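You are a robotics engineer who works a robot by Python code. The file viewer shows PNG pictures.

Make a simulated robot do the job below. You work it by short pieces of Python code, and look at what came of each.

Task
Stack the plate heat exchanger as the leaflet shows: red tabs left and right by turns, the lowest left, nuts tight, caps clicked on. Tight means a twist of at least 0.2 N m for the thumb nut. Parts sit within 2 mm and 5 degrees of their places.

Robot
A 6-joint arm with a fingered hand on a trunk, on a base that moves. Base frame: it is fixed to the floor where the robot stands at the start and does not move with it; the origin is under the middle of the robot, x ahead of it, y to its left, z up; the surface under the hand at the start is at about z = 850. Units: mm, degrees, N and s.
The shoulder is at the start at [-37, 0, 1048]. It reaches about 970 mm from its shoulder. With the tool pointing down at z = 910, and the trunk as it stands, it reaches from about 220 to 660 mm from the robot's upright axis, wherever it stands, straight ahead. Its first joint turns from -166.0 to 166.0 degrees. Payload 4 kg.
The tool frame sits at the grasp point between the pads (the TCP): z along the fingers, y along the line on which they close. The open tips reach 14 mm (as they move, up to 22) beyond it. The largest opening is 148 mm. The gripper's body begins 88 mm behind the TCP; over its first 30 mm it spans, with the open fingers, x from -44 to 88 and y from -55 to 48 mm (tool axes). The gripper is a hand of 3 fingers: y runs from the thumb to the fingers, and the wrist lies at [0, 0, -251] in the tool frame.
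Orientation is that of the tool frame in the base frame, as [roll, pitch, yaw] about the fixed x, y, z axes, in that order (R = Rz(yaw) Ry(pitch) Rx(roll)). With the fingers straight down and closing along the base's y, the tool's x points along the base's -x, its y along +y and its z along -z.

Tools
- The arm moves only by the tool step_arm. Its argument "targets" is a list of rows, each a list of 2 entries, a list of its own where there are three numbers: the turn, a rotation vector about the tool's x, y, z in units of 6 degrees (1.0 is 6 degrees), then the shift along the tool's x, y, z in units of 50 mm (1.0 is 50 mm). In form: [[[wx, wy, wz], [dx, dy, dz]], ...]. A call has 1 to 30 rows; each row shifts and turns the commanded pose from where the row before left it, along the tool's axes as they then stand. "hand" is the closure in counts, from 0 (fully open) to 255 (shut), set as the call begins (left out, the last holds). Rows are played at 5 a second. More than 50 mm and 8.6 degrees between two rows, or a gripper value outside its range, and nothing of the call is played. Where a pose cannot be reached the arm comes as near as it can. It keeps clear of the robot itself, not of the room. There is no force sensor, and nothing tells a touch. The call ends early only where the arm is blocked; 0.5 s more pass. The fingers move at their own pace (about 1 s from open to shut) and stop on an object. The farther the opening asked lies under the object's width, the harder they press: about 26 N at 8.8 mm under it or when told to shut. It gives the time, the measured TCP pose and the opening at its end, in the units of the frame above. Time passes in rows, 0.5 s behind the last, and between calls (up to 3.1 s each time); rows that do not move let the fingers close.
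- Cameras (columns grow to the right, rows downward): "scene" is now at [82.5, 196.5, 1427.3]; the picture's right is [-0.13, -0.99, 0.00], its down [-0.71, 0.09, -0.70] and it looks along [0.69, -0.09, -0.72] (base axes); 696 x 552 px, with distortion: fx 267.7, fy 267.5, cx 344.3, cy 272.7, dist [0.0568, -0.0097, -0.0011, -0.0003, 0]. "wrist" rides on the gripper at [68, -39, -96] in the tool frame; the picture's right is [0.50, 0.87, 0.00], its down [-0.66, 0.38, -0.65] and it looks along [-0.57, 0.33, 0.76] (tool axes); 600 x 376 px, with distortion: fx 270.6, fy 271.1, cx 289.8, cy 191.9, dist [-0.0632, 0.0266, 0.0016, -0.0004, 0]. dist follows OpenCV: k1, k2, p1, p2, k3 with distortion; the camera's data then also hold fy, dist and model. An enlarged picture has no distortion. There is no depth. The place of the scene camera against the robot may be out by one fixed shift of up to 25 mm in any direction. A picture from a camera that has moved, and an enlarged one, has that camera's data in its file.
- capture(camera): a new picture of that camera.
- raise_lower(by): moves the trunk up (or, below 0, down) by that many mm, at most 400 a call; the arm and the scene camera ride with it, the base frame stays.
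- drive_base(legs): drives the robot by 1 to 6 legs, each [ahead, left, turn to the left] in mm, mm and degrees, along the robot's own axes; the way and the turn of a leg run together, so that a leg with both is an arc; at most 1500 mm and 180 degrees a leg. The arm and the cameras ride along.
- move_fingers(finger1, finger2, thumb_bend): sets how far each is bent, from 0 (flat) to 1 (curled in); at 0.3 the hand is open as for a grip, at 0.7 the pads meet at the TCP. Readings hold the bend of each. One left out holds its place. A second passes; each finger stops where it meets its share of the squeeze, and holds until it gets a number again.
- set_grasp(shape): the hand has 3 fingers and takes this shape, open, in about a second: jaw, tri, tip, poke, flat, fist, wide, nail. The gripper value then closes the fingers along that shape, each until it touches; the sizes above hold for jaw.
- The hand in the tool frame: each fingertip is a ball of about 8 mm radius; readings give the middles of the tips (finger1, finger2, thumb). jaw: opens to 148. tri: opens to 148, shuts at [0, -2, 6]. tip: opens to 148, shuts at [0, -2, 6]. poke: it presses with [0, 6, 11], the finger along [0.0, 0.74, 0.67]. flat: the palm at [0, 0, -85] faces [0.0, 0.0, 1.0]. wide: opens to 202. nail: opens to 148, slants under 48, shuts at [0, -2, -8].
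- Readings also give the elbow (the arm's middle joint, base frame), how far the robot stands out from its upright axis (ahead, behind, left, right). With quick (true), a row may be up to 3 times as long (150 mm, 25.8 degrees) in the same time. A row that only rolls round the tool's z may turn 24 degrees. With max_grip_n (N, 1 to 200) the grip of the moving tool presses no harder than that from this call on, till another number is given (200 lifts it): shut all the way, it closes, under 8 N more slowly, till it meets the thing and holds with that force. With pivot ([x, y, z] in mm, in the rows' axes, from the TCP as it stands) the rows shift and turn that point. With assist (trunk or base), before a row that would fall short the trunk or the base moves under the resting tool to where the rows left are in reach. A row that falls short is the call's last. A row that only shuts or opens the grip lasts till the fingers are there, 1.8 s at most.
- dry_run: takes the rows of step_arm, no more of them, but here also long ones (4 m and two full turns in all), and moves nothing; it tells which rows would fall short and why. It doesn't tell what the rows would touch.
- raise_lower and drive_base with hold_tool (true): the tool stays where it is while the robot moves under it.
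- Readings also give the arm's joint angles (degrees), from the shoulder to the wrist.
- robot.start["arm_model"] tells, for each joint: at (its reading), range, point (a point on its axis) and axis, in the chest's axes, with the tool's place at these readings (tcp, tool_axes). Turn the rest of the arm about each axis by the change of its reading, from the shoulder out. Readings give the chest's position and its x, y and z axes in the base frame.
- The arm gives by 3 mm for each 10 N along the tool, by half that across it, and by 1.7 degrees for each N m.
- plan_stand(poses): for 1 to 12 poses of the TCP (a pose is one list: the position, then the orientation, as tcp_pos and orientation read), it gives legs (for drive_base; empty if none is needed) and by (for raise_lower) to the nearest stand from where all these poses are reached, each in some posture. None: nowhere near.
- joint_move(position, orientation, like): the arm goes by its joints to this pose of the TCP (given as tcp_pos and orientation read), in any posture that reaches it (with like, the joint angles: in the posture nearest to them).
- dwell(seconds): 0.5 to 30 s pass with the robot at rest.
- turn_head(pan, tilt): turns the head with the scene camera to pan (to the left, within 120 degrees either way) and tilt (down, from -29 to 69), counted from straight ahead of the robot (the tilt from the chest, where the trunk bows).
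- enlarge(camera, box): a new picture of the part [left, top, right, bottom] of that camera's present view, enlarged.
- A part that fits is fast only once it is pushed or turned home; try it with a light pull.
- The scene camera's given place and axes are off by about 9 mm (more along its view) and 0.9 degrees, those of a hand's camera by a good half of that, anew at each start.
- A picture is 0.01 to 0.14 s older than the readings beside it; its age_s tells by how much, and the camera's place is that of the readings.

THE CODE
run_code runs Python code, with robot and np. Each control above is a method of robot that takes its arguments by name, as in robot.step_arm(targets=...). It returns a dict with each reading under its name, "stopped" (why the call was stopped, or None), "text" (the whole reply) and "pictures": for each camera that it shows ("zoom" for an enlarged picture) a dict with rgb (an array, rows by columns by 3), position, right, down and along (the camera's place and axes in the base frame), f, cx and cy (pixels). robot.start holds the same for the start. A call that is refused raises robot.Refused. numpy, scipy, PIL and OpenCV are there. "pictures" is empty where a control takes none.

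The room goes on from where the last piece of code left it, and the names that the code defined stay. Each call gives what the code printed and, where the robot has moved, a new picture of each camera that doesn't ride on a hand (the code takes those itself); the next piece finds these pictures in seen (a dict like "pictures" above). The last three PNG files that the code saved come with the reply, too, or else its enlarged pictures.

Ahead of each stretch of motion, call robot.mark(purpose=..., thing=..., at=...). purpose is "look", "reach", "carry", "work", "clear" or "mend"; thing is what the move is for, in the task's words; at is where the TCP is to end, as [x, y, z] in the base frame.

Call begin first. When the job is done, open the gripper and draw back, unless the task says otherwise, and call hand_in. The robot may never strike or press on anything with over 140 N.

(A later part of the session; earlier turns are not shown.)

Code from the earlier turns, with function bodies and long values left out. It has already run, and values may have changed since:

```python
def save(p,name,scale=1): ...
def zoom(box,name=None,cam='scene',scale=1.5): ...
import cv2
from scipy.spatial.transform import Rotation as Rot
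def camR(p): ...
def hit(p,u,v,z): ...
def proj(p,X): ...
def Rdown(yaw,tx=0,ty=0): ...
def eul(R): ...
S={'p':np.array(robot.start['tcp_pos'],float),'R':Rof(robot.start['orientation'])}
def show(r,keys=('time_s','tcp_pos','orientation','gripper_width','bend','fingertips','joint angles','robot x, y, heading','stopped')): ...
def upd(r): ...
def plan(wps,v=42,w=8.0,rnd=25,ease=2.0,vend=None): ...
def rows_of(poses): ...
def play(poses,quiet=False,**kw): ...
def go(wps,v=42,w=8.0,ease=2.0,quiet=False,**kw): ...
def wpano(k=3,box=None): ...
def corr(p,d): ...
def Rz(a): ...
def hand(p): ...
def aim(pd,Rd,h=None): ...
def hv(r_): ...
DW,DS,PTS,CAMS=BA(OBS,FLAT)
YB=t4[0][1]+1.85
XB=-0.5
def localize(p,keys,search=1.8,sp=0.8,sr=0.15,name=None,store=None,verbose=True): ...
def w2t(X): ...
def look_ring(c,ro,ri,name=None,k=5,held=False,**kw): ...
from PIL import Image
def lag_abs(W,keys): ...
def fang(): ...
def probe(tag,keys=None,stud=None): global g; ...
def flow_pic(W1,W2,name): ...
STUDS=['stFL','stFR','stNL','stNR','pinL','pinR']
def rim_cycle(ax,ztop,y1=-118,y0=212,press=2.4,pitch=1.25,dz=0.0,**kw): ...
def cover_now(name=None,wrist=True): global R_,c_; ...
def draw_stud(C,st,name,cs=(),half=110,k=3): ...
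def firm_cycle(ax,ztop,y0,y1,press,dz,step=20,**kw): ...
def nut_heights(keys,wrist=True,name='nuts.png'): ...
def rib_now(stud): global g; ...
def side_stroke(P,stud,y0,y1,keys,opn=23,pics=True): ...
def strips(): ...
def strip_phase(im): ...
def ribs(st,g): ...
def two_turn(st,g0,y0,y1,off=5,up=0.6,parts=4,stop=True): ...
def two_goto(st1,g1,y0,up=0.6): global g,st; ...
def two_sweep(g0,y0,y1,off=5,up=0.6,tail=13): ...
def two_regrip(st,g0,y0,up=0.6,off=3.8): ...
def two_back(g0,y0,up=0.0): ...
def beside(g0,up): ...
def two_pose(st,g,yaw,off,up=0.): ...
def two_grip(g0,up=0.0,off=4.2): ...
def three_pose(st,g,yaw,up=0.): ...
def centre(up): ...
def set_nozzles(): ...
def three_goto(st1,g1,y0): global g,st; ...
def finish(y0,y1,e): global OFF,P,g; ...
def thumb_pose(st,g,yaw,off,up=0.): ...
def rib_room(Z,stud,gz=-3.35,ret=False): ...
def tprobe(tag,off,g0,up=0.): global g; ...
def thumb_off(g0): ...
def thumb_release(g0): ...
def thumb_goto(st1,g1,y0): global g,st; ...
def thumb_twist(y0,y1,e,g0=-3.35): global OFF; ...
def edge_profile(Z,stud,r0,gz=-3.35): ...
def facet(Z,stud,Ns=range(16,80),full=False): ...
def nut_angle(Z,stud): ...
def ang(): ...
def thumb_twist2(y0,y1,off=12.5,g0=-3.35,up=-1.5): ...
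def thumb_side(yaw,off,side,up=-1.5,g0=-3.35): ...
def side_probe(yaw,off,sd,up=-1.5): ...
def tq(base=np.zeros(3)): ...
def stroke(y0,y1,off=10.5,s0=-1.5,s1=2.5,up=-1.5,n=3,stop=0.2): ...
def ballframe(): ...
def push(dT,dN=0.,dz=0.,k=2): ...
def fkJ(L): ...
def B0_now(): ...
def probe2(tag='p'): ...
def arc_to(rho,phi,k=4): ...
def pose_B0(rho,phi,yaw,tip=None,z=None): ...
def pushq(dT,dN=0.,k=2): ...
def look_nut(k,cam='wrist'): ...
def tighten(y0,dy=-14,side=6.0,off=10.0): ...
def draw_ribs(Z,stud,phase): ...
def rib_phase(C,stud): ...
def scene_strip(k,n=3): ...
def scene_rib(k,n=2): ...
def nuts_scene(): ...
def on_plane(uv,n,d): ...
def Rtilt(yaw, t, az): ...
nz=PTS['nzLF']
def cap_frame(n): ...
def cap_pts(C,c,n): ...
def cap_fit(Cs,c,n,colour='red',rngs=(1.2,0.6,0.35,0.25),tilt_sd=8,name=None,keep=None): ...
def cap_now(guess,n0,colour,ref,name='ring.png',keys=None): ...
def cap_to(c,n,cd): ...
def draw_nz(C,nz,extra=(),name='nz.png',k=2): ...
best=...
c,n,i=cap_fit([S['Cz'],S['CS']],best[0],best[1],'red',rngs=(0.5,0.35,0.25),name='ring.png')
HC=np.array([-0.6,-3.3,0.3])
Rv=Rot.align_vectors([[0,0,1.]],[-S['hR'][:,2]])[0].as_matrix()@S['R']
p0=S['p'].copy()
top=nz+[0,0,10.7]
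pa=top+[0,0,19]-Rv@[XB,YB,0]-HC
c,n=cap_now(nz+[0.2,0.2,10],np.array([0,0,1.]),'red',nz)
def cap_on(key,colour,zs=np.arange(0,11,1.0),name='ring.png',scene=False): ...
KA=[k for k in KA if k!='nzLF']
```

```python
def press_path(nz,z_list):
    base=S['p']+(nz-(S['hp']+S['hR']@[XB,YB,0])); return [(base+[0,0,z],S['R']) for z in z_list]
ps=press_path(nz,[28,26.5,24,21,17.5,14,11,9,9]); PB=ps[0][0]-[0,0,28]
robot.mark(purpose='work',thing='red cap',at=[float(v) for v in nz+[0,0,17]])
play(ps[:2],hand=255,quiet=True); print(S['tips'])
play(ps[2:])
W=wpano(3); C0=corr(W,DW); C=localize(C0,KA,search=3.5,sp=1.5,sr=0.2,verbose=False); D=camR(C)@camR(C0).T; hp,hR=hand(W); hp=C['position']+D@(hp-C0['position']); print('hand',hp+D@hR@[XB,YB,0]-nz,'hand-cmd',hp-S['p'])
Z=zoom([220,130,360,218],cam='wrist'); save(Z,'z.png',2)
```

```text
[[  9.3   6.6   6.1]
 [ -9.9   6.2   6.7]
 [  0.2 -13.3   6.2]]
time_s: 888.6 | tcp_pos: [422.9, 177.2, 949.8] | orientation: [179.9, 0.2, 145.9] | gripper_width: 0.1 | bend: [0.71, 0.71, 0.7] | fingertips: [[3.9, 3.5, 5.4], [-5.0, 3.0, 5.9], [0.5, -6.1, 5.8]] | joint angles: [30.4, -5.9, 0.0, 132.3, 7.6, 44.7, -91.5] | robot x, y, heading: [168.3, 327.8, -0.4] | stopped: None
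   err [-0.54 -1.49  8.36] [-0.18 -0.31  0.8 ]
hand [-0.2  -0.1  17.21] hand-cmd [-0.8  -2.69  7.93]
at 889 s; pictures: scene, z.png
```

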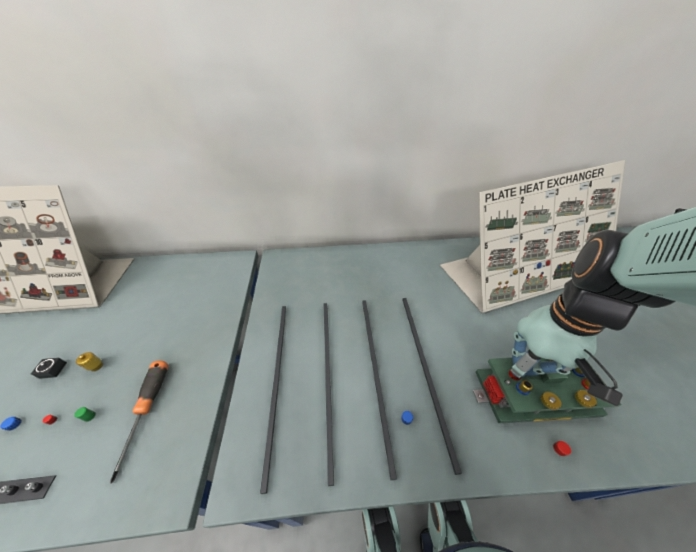

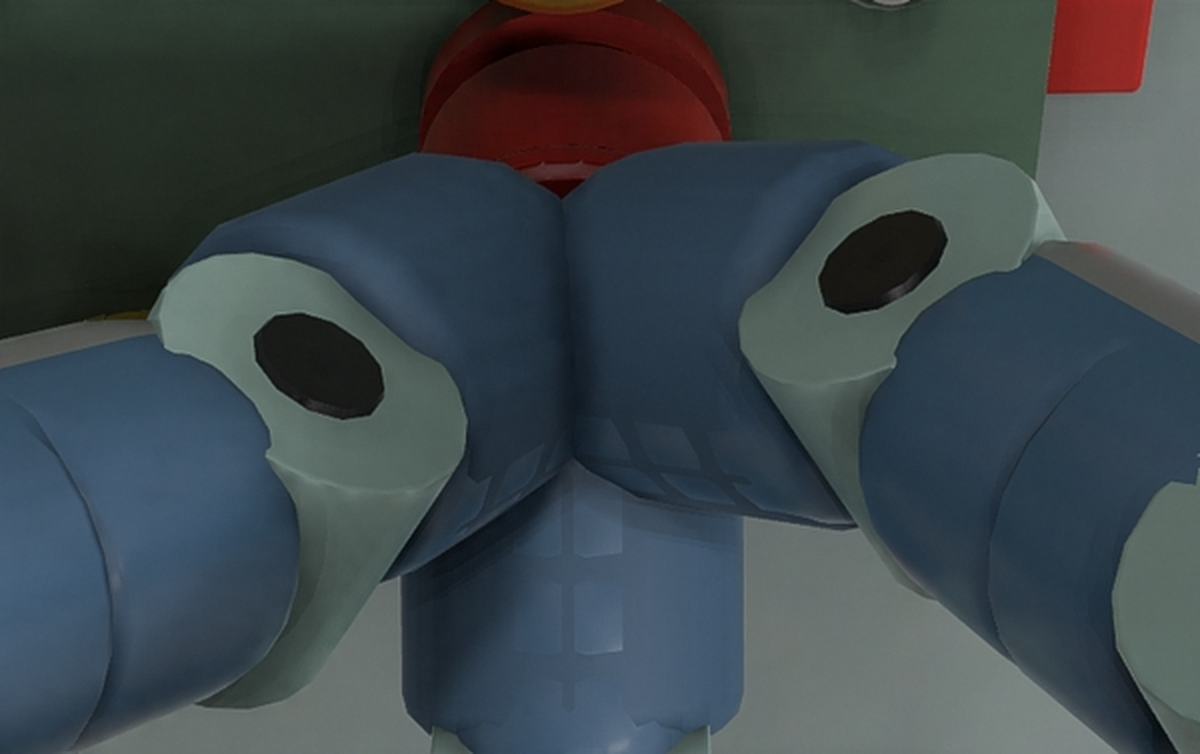

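```python
def edge_z(Cz,nz,r,uv):
    o=Cz['position']; X=hit(Cz,uv[0],uv[1],o[2]-100); d=X-o; a=d[:2]@d[:2]; b=2*d[:2]@(o-nz)[:2]; cc=(o-nz)[:2]@(o-nz)[:2]-r*r; t=(-b-np.sqrt(b*b-4*a*cc))/(2*a); return (o+t*d)[2]-nz[2]
Cz=dict(Z,**{k:C[k] for k in('position','right','down','along')})
print('B',edge_z(Cz,nz,10.05,(565/2-.25,163/2-.25)),'seam',edge_z(Cz,nz,10.05,(565/2-.25,143/2-.25)),'bottom',edge_z(Cz,nz,10.05,(572/2-.25,44/2-.25)))
Cq=S['Cz']; im=Cq['rgb']; save(Cq,'prev.png',2)
```

```text
B 2.8463673286896665 seam 0.6432863868780032 bottom -11.118458896147445
at 889 s; pictures: prev.png
```

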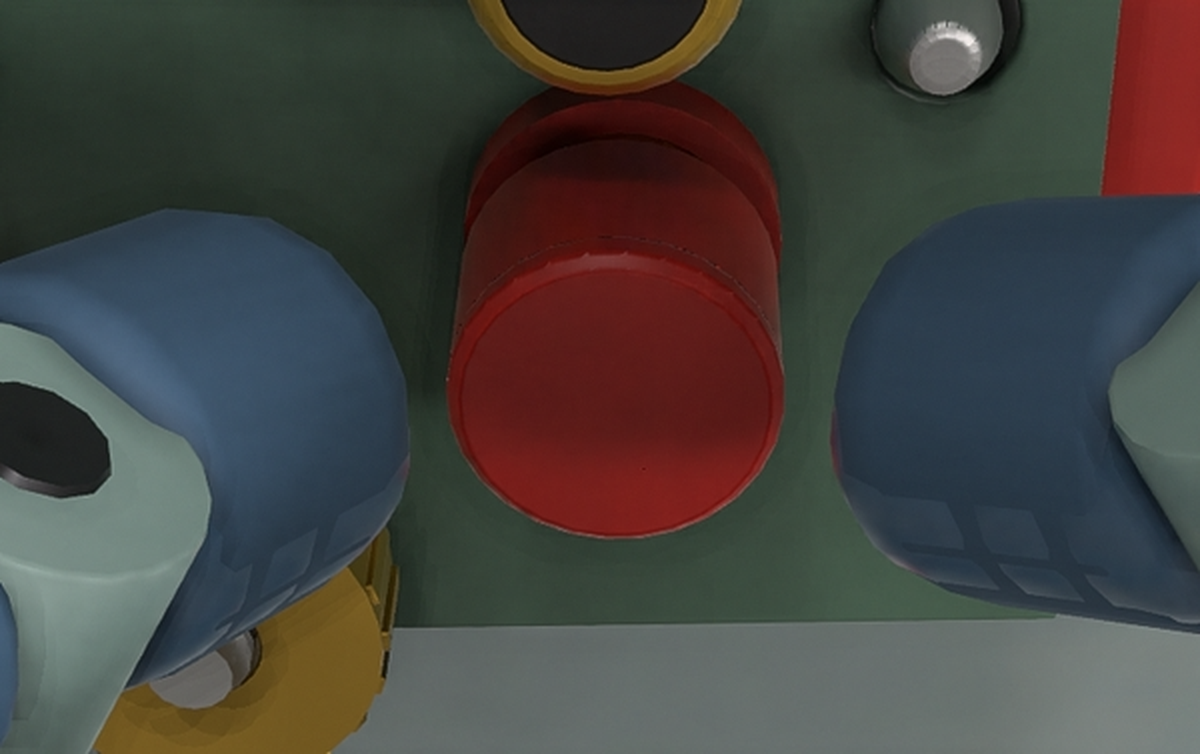

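```python
f=lambda u,v:(u/2-.25,v/2-.25)
print('before: B',edge_z(Cq,nz,10.05,f(612,253)),'seam',edge_z(Cq,nz,10.05,f(612,237)),'bottom',edge_z(Cq,nz,10.05,f(622,137)),'collar top',edge_z(Cq,nz,10.5,f(624,98)))
print('now: collar top',edge_z(Cz,nz,10.5,f(590,12)))
def side_profile(Cz,nz,r=10.05,span=14):
    a0=np.arctan2(*(Cz['position']-nz)[1::-1]); a=a0+np.radians(np.linspace(-span,span,29)); zz=np.arange(-22,12,0.1); A,Zz=np.meshgrid(a,zz)
    uv=proj(Cz,nz+np.stack([r*np.cos(A),r*np.sin(A),Zz],-1)).astype(np.float32); return zz,cv2.remap(Cz['rgb'],uv[...,0],uv[...,1],cv2.INTER_CUBIC)
def show_profiles(Cs,nzs,name='prof.png'):
    ims=[]
    for C_,z_ in zip(Cs,nzs):
        zz,im=side_profile(C_,z_); im=cv2.resize(np.clip(im[::-1]*2.2,0,255).astype(np.uint8),(200,1020),interpolation=cv2.INTER_CUBIC).copy()
        for z in range(-20,12,2): y=int((12-z)*30); cv2.line(im,(0,y),(10,y),(255,255,255),1); cv2.putText(im,str(z),(12,y+4),0,0.4,(255,255,255),1)
        ims.append(im)
    Image.fromarray(np.hstack(ims)).save(name)
PROF=[(Cq,nz.copy()),(Cz,nz.copy())]; show_profiles(*zip(*PROF))
```

```text
before: B 3.70248120283361 seam 1.8486351439316877 bottom -10.621545165872817 collar top -15.016779866836941
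now: collar top -14.516936846678846
at 889 s; pictures: prof.png
```

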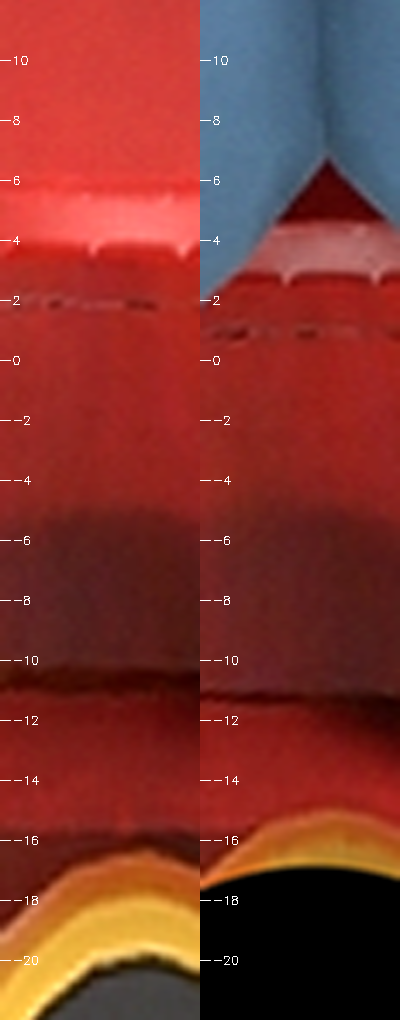

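```python
def press_look(nz):
    W=wpano(3); C0=corr(W,DW); C=localize(C0,KA if len(KA)<7 else list(STUDS),search=3.5,sp=1.5,sr=0.2,verbose=False); D=camR(C)@camR(C0).T; hp,hR=hand(W); S['hp'],S['hR']=C['position']+D@(hp-C0['position']),D@hR
    print('hand',S['hp']+S['hR']@[XB,YB,0]-nz,'hand-cmd',S['hp']-S['p'],'tips',S['tips'].round(1).tolist()); uv=proj(C,nz+[0,0,-4]); p0=robot.capture(camera='wrist')['pictures']['wrist']; uv=proj(corr(p0,DW),nz+[0,0,-4])
    Z=zoom([uv[0]-60,uv[1]-45,uv[0]+60,uv[1]+30],cam='wrist'); Cz=dict(Z,**{k:C[k] for k in('position','right','down','along')}); PROF.append((Cz,nz.copy())); return Cz
robot.mark(purpose='work',thing='red cap',at=[float(v) for v in nz+[0,0,16]])
play([(PB+[0,0,z],S['R']) for z in (6,3,2.5)])
Cz=press_look(nz); show_profiles(*zip(*PROF))
```

```text
time_s: 889.4 | tcp_pos: [422.9, 177.2, 949.7] | orientation: [179.9, 0.3, 145.9] | gripper_width: 0.1 | bend: [0.71, 0.71, 0.7] | fingertips: [[3.9, 3.5, 5.4], [-5.2, 2.8, 5.2], [0.5, -6.1, 5.8]] | joint angles: [30.4, -5.8, 0.0, 132.3, 7.5, 44.6, -91.4] | robot x, y, heading: [168.4, 327.8, -0.4] | stopped: None
   err [-0.54 -1.49 14.76] [-0.18 -0.41  0.8 ]
hand [-0.24 -0.   17.06] hand-cmd [-0.85 -2.59 14.28] tips [[3.9, 3.5, 5.4], [-5.2, 2.8, 5.2], [0.5, -6.1, 5.8]]
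at 889 s; pictures: scene, prof.png
```

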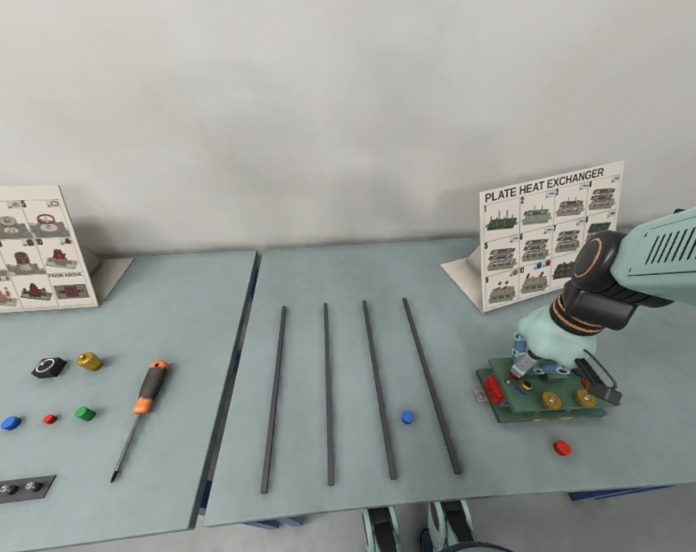

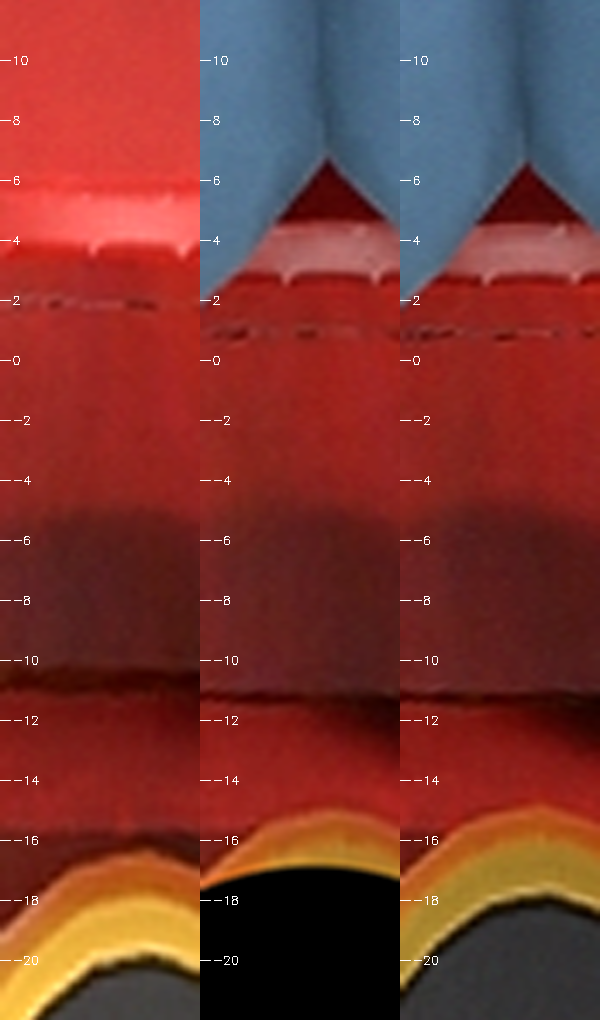

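```python
robot.mark(purpose='work',thing='red cap',at=[float(v) for v in nz+[0,0,6]])
play([(PB+[0,0,z],S['R']) for z in (11,18,20.5)],quiet=True)
play([(PB+[0,0,z],S['R']) for z in (21,21)],quiet=True,hand=hv(22))
play([(PB+[0,0,z],S['R']) for z in (16,10,6)],quiet=True); Cz=press_look(nz)
play([(PB+[0,0,6],S['R'])],quiet=True,hand=255,max_grip_n=10)
play([(PB+[0,0,z],S['R']) for z in (7.5,9,9.5)],quiet=True); Cz=press_look(nz)
show_profiles(*zip(*PROF)); save(Cz,'z.png',2)
```

```text
hand [ 0.5  -0.21  7.68] hand-cmd [-0.11 -2.79  1.4 ] tips [[18.0, 11.1, 6.4], [-19.3, 11.3, 6.4], [0.2, -22.0, 5.9]]
hand [ 0.17  0.73 13.81] hand-cmd [-0.43 -1.85  4.03] tips [[5.4, 2.7, 3.5], [-4.6, 3.0, 4.1], [0.2, -13.1, 5.1]]
at 895 s; pictures: scene, prof.png, z.png
```

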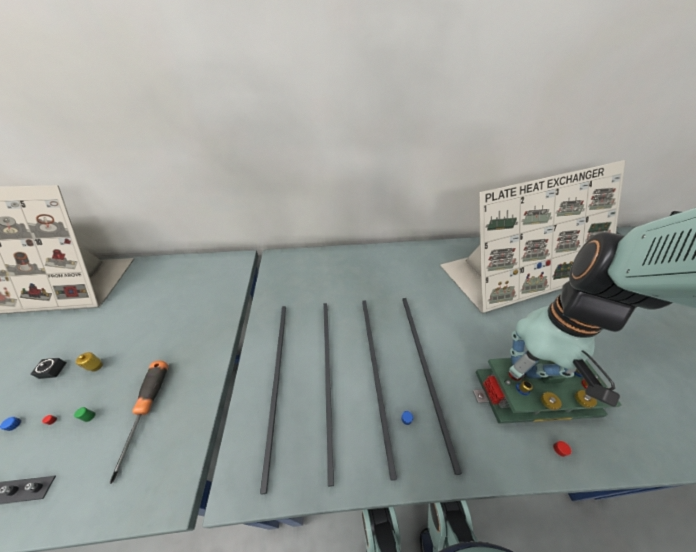

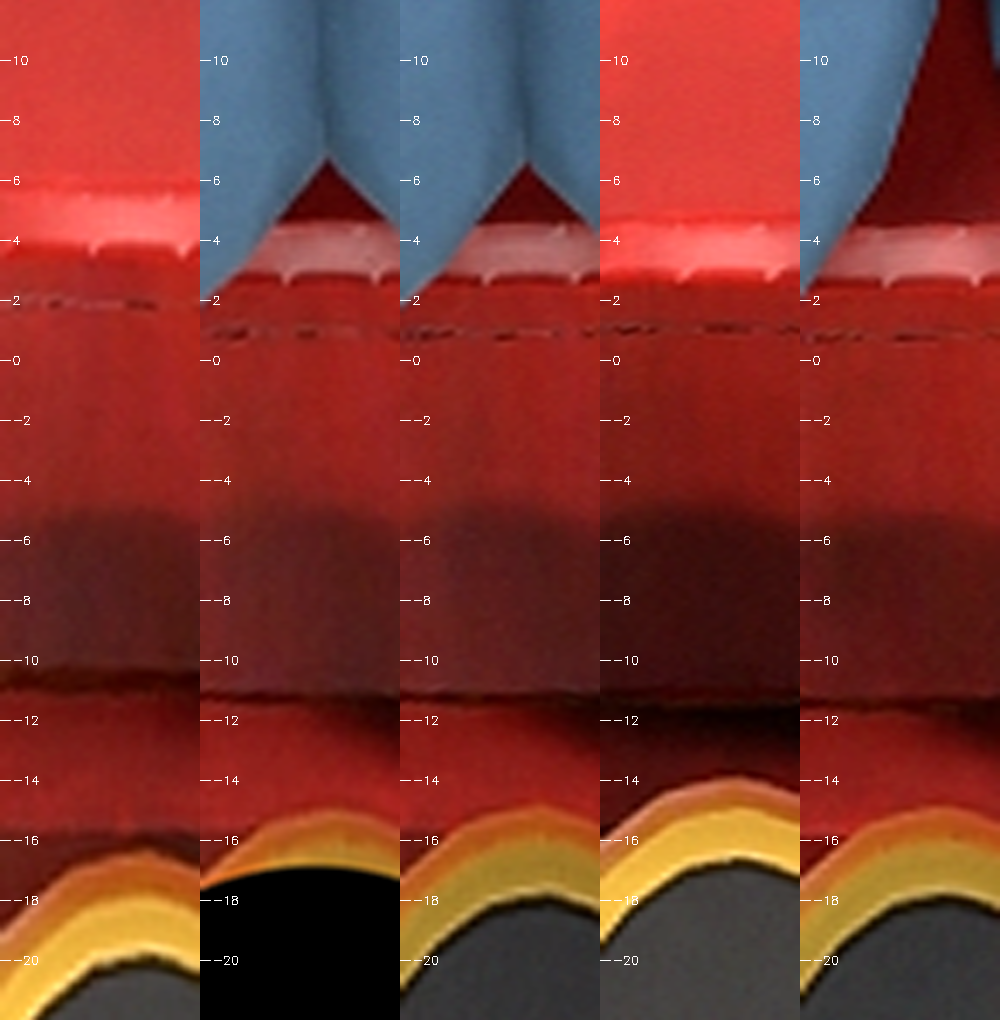

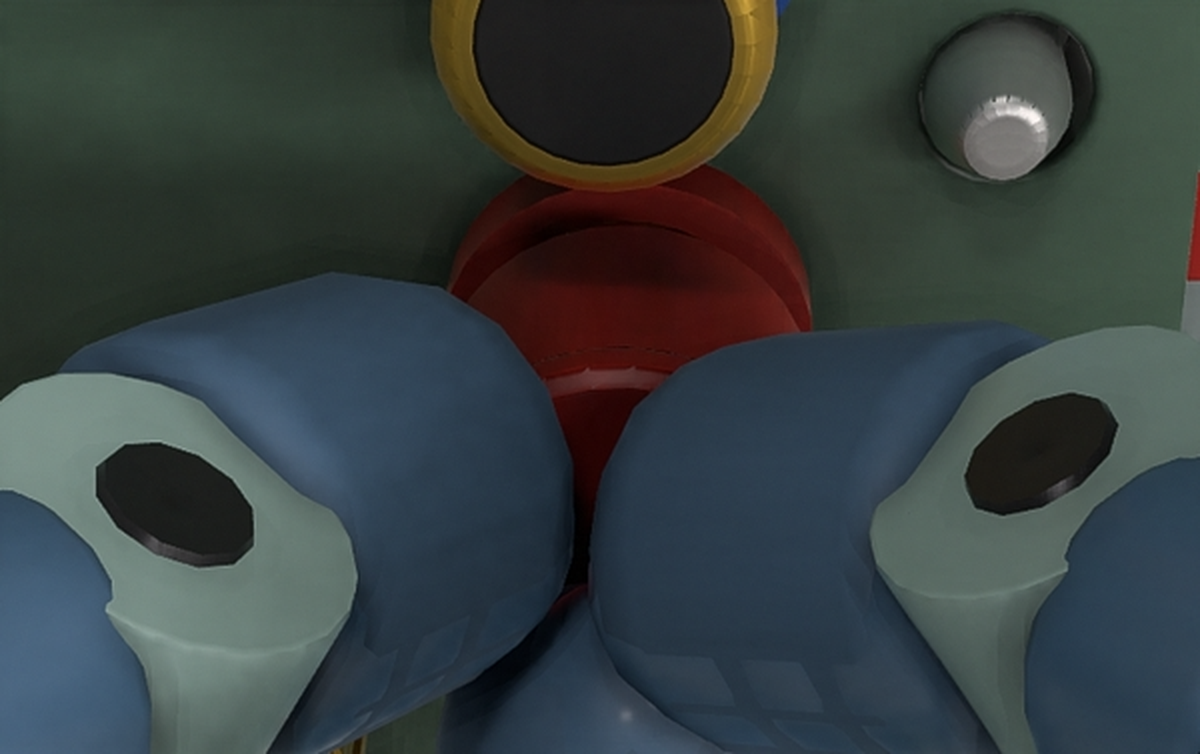

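```python
robot.mark(purpose='work',thing='red cap',at=[float(v) for v in nz+[0,0,1]])
play([(PB+[0,0,11],S['R'])]*2,quiet=True,hand=hv(22),max_grip_n=200)
play([(PB+[0,0,z],S['R']) for z in (6,2,0)],quiet=True); Cz=press_look(nz)
play([(PB+[0,0,0],S['R'])],quiet=True,hand=255,max_grip_n=10); Cz=press_look(nz)
play([(PB+[0,0,z],S['R']) for z in (2,4,4.5)],quiet=True); Cz=press_look(nz)
show_profiles(*zip(*PROF[-5:])); save(Cz,'z.png',2)
```

```text
hand [ 0.02 -0.09  1.53] hand-cmd [-0.58 -2.68  1.25] tips [[18.5, 11.3, 4.6], [-19.4, 10.5, 6.4], [-0.3, -21.4, 6.3]]
hand [-0.09  0.09  1.68] hand-cmd [-0.7 -2.5  1.4] tips [[14.1, 8.0, 6.1], [-13.7, 7.4, 6.0], [-0.2, -16.1, 6.1]]
hand [-1.41 -0.99  9.51] hand-cmd [-2.01 -3.58  4.73] tips [[7.2, 4.1, 0.8], [-5.4, 2.4, 1.6], [0.0, -9.2, 2.2]]
at 899 s; pictures: scene, prof.png, z.png
```

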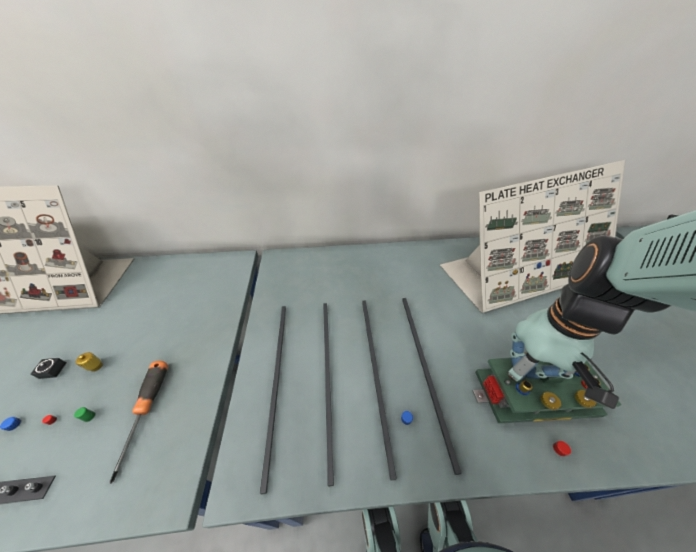

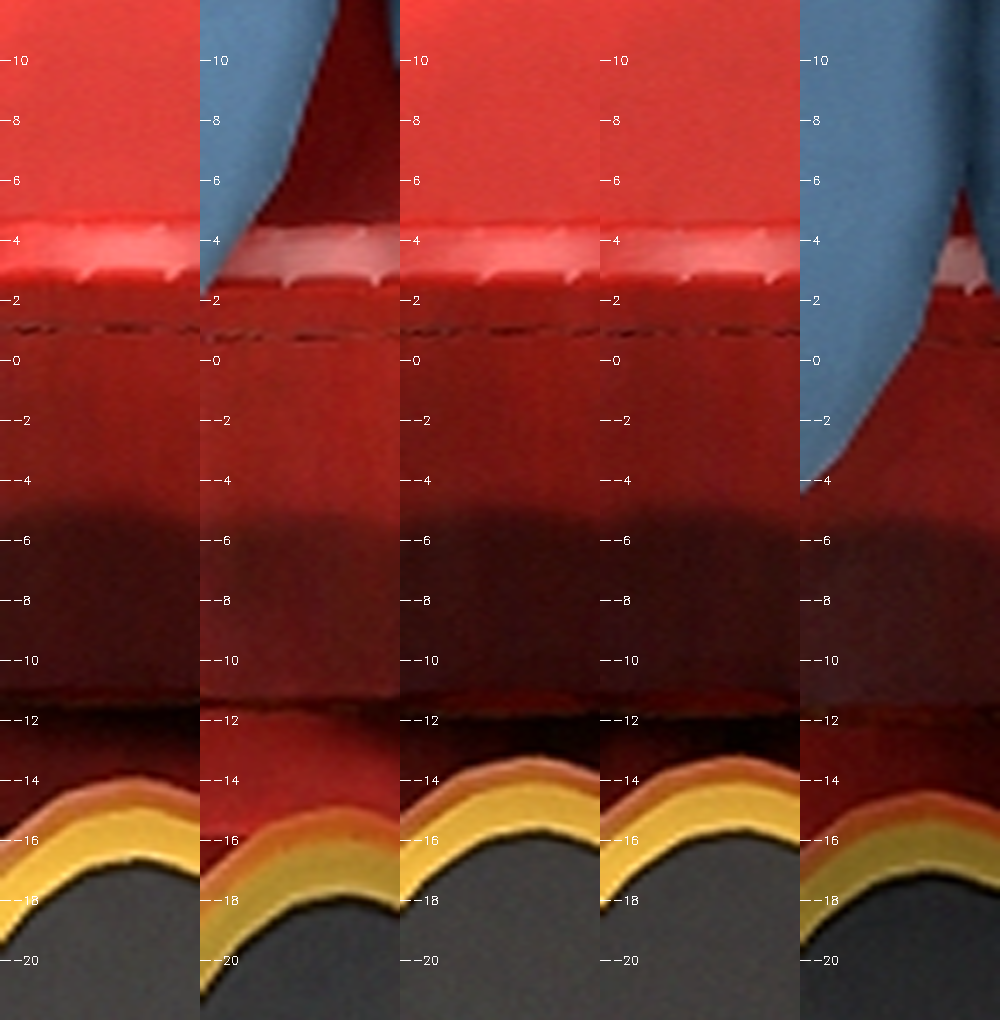

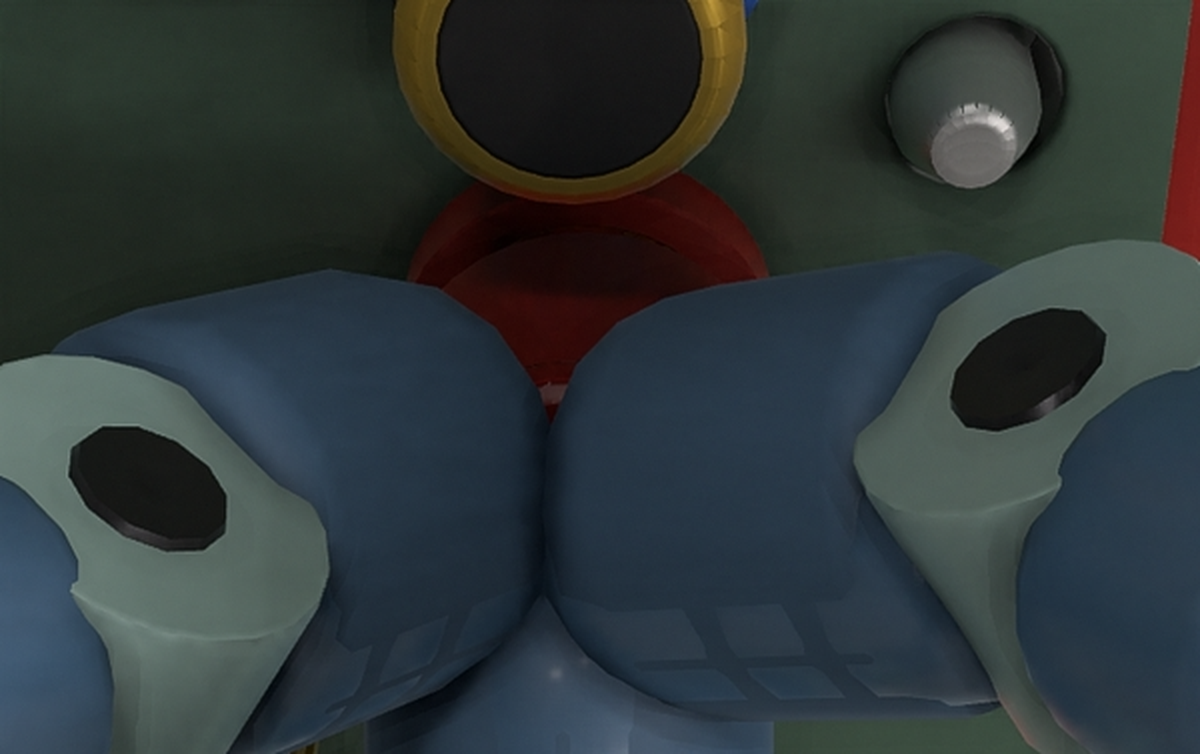

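```python
robot.mark(purpose='clear',thing='red cap',at=[float(v) for v in nz+[0,10,50]])
play([(PB+[0,0,z],S['R']) for z in (12,20)],quiet=True,hand=hv(23),max_grip_n=200)
play([(PB+[0,0,31],S['R']),(PB+[0,4,42],S['R']),(PB+[0,10,50],S['R'])],quiet=True)
z=cap_on('nzLF','red',zs=[2,3,4]); S['p']=S['hp'].copy(); S['R']=Rz(-0.8)@S['R']
m0=S['mp'].copy(); h0=np.array(S['r']['robot x, y, heading'])
robot.mark(purpose='reach',thing='blue cap',at=[392.,387.,866.])
r=upd(robot.drive_base(legs=[[-60,0,0]])); show(r); h1=np.array(r['robot x, y, heading']); print(h0,h1,S['mp']-m0)
Dz=Rz(h1[2]-h0[2]); S['p']=S['p']+(S['mp']-m0); S['R']=Dz@S['R']
W=wpano(3); C0=corr(W,DW); C=localize(C0,KA,search=8,sp=5,sr=0.5); D=camR(C)@camR(C0).T; hp,hR=hand(W); S['hp'],S['hR']=C['position']+D@(hp-C0['position']),D@hR; print('true-cmd',S['hp']-S['p'],'true-read',S['hp']-S['mp'],eul(S['hR']),eul(S['R']))
nuts_scene()
```

```text
cap [ 0.71 -0.08  0.84] tilt [ 1.24 -0.14] [153] height if centred 2.13 hand [-0.44 10.4  50.94] hand-cmd [-1.05 -2.18  0.66]
time_s: 901.9 | tcp_pos: [361.0, 187.9, 982.7] | orientation: [179.9, 0.0, 145.9] | gripper_width: 29.3 | bend: [0.62, 0.62, 0.62] | fingertips: [[19.6, 12.4, 6.1], [-19.7, 12.9, 5.9], [0.0, -23.6, 5.8]] | joint angles: [29.4, -10.2, 0.0, 130.3, 6.6, 51.1, -89.2] | robot x, y, heading: [110.5, 329.8, -0.3] | stopped: None
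[168.4 327.8  -0.4] [110.5 329.8  -0.3] [-61.    1.1  -1.1]
  loc [-0.93  0.29  2.15 -0.14  0.13 -0.13] {'stFL': 0.1, 'stFR': 0.2, 'stNR': 0.2, 'pinL': 0.4, 'pinR': 33.7, 'nzLN': 0.5, 'nzRF': 27.2, 'nzRN': 35.6}
true-cmd [ 0.2  -1.48  0.55] true-read [ 0.59 -1.78 -0.15] [179.72   0.08 145.99] [-179.92   -0.11  146.  ]
  stFL back by -0.1 (amp 0.095 clear 0.83 inl 65)
  stFR back by 12.8 (amp 0.006 clear 0.22 inl 9)
  stNL back by -0.9 (amp 0.055 clear 0.59 inl 42)
  stNR back by -4.9 (amp 0.047 clear 0.27 inl 19)
at 902 s; pictures: scene, ring.png
```

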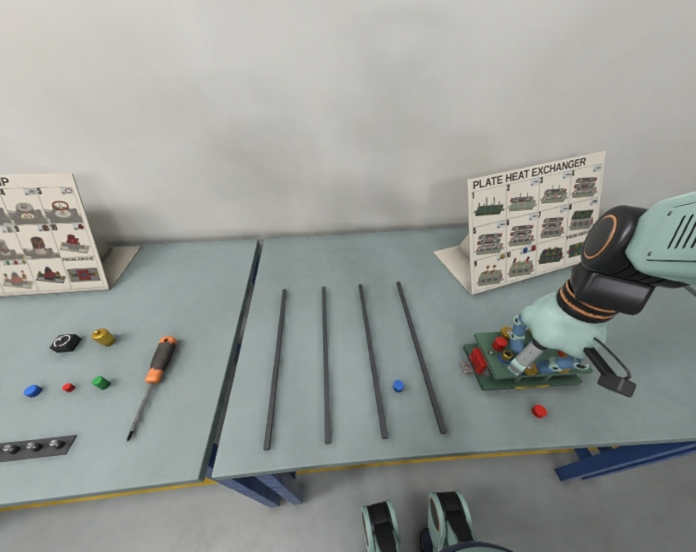

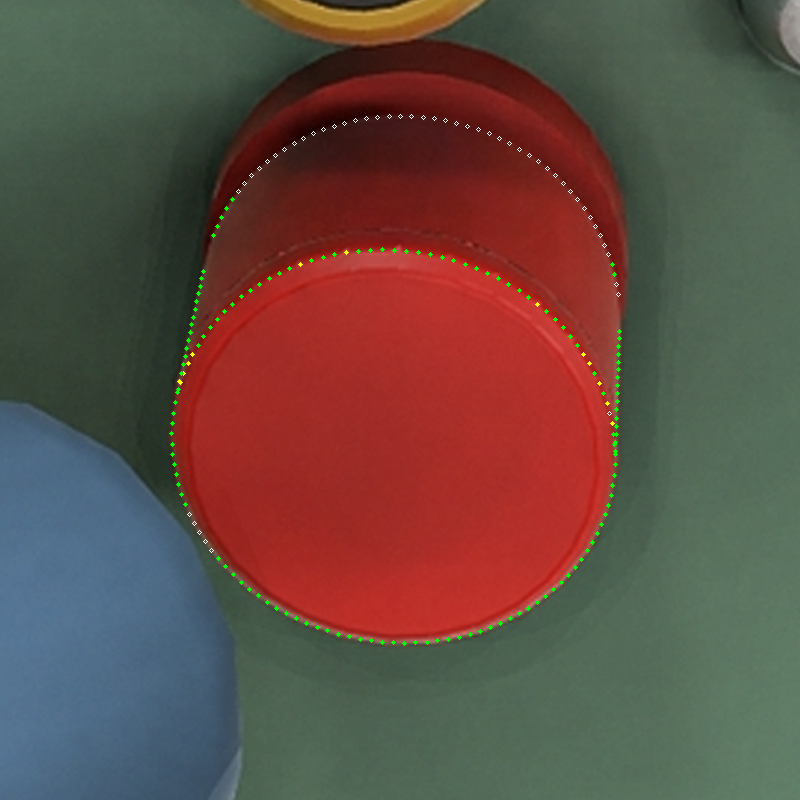

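```python
S['p']=S['hp'].copy()
cp=PTS['capB2'].copy(); Rg=Rdown(206.7); pg=cp+[0,0,2.8]-Rg@[XB,YB,0]
robot.mark(purpose='reach',thing='blue cap',at=[float(v) for v in pg])
a=S['p'].copy()
ps=plan([(np.array([375,290,965]),Rdown(180)),(pg+[-3,-12,45],Rdown(204)),(pg+[0,0,20],Rg,16)],v=40,w=8,ease=1.8)
print(robot.dry_run(targets=rows_of(ps+[(pg,Rg)]))['text'].split('\n')[0],len(ps))
r=play(ps)
Z,c,n,t=look_ring(cp,10,None,name='ring.png',tilt_sd=0.1,usemask=False)
nuts_scene()
```

```text
every row is in reach 11
time_s: 904.5 | tcp_pos: [392.7, 387.6, 887.7] | orientation: [-179.9, 0.1, -153.2] | gripper_width: 29.3 | bend: [0.62, 0.62, 0.62] | fingertips: [[19.6, 12.4, 6.1], [-19.7, 12.9, 5.9], [0.0, -23.6, 5.8]] | joint angles: [-11.1, 0.6, 0.0, 136.7, -3.7, 32.5, -102.7] | robot x, y, heading: [110.1, 329.8, -0.3] | stopped: None
   err [0.99 0.99 1.72] [ 0.1 -0.1 -0.1]
  ring [393.47 393.27 855.9 ] tilt [-0.04 -0.05] 64 95 in tool [-4.93  5.14 31.63] [0.22 0.04] radii [23.19 23.55 23.6 ] z [6.1 5.9 5.8]
  stFL back by 1.2 (amp 0.115 clear 1.00 inl 87)
  stFR back by 0.7 (amp 0.110 clear 1.00 inl 90)
  stNL back by -0.2 (amp 0.086 clear 1.00 inl 103)
  stNR back by 1.0 (amp 0.087 clear 1.00 inl 106)
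at 904 s; pictures: scene, ring.png
```

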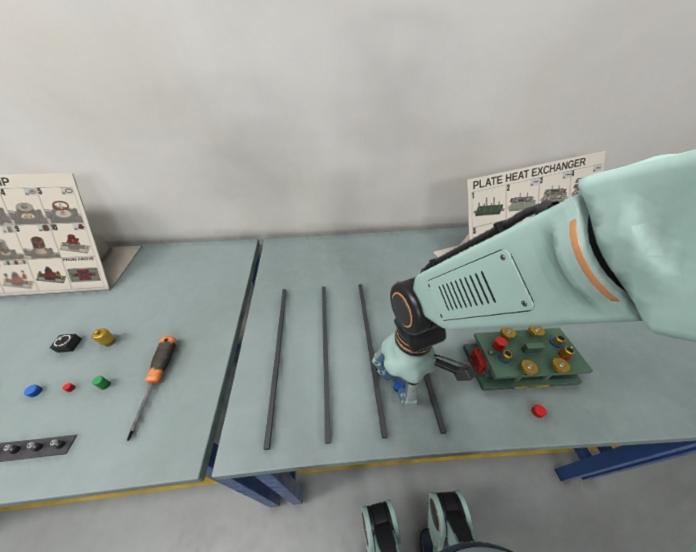

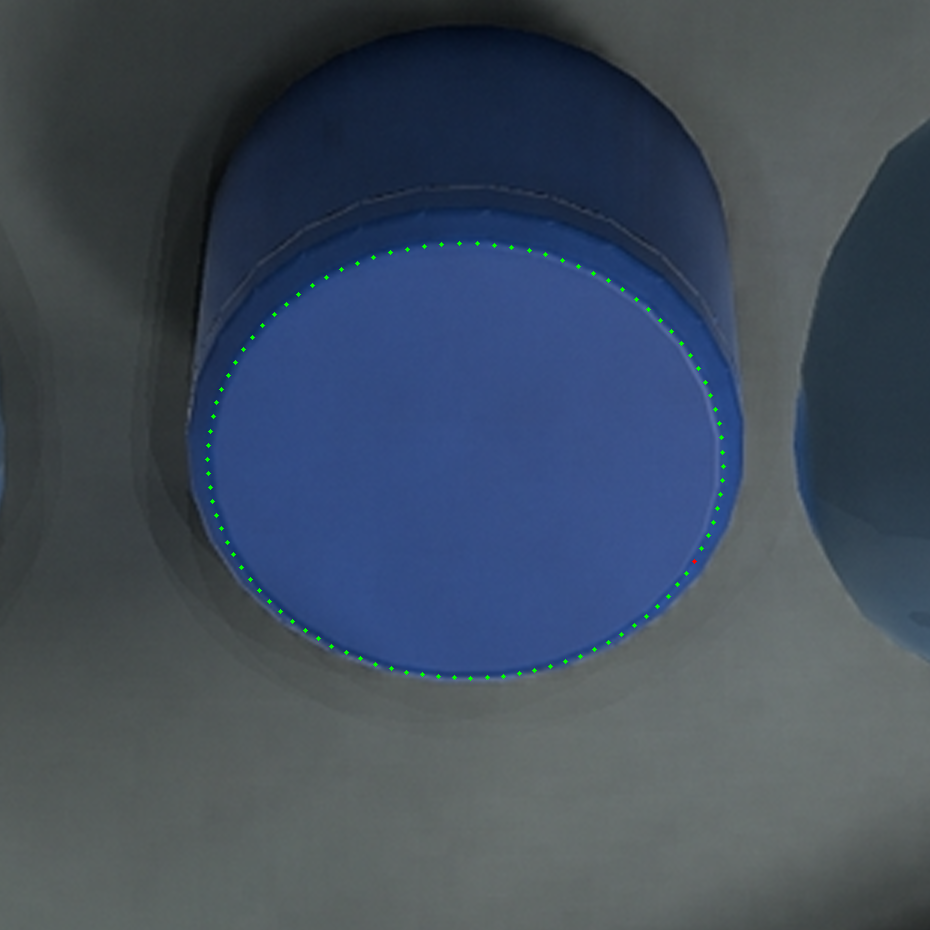

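```python
p0=robot.capture(camera='wrist')['pictures']['wrist']; uv=proj(corr(p0,DW),cp+[0,0,-5]); w,h=120,376/5
Z=zoom([uv[0]-w/2,uv[1]-h/2,uv[0]+w/2,uv[1]+h/2],cam='wrist'); Cz=corr(Z,DW)
g=Cz['position']+(c-Cz['position'])*0.93+[0,0,-0.6]
CR=10.1
for CH in (13.2,13.6,14.0):
    c1,n1,i=cap_fit([Cz],g,np.array([0,0,1.]),'blue',rngs=(0.6,0.5,0.35,0.25,0.25),name='ring.png'); print(CH,c1,np.degrees(n1[:2]),i['n'],i['sd'])
print(Cz['position'],hand(Z)[0])
```

```text
13.2 [389.8  387.91 864.82] [0.45 0.52] [104] [0.03 0.05 0.06 0.17 0.28]
13.6 [390.04 388.28 864.22] [-0.04  0.38] [109] [0.02 0.04 0.06 0.15 0.16]
14.0 [390.36 388.57 863.55] [ 0.2  -0.77] [100] [0.03 0.04 0.07 0.2  0.16]
[344.16 321.86 987.58] [391.24 386.41 887.51]
at 904 s; pictures: ring.png
```

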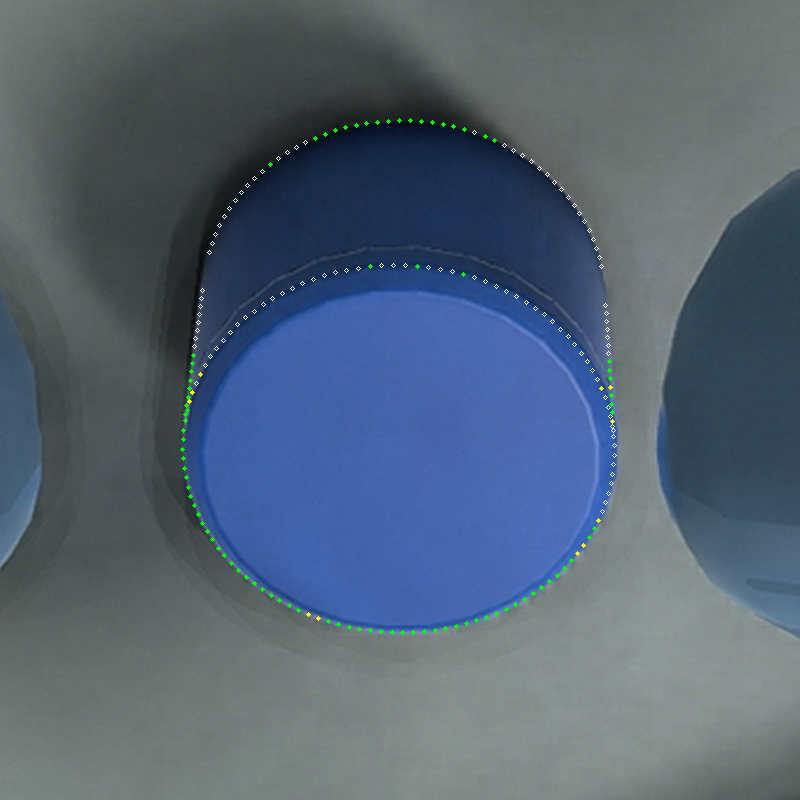

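```python
CH=13.75
c1,n1,i=cap_fit([Cz],c1,np.array([0,0,1.]),'blue',rngs=(0.5,0.35,0.25),tilt_sd=0.3); print(c1)
pg,Rq=aim(c1-Rg@np.array([XB,YB,2.2]),Rg,hand(Z))
robot.mark(purpose='reach',thing='blue cap',at=[float(v) for v in c1+[0,0,2.2]])
r=go([(pg+[0,0,12],Rq,12),(pg,Rq,9)],ease=1.0)
def cap_tool(colour,guess,n0=(0,0,1.),name='ring.png',**kw):
    p0=robot.capture(camera='wrist')['pictures']['wrist']; hp,hR=hand(p0); uv=proj(corr(p0,DW),hp+hR@[0,0,6.]); w,h=120,376/5
    Z=zoom([uv[0]-w/2,uv[1]-h/2,uv[0]+w/2,uv[1]+h/2],cam='wrist'); Cz=corr(Z,DW); hp,hR=hand(Z); best=None
    for g in guess:
        c,n,i=cap_fit([Cz],hp+hR@np.array(g,float),np.array(n0,float),colour,rngs=(0.6,0.5,0.35,0.25),**kw); sc=i['n'][0]-1.5*np.degrees(np.linalg.norm((n-n0)[:2]))
        if best is None or sc>best[2]: best=(c,n,sc)
    c,n,i=cap_fit([Cz],best[0],best[1],colour,rngs=(0.35,0.25),name=name,**kw); S['ct'],S['cn']=hR.T@(c-hp),hR.T@n; print('  cap',c,'tilt',np.degrees(n[:2]),'in tool',S['ct'],i['n'],'tips',S['tips'].round(1).tolist()); return Z,c,n
Z,c,n=cap_tool('blue',[(XB,YB,z) for z in (0.5,1.5,2.5,3.5)],tilt_sd=0.5)
```

```text
[390.03 388.23 864.12]
time_s: 905.6 | tcp_pos: [390.2, 389.5, 866.3] | orientation: [180.0, 0.0, -153.3] | gripper_width: 29.3 | bend: [0.62, 0.62, 0.62] | fingertips: [[19.6, 12.4, 6.1], [-19.7, 12.9, 5.9], [0.0, -23.6, 5.8]] | joint angles: [-11.4, 3.6, 0.0, 137.8, -4.2, 28.4, -101.9] | robot x, y, heading: [110.1, 329.8, -0.3] | stopped: None
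   err [-0.01  1.59  1.51] [ 0.02 -0.27  0.05]
  cap [390.51 390.17 861.42] tilt [2.75 2.77] in tool [-2.22  0.61  4.81] [110] tips [[19.6, 12.4, 6.1], [-19.7, 12.9, 5.9], [0.0, -23.6, 5.8]]
at 906 s; pictures: scene, ring.png
```

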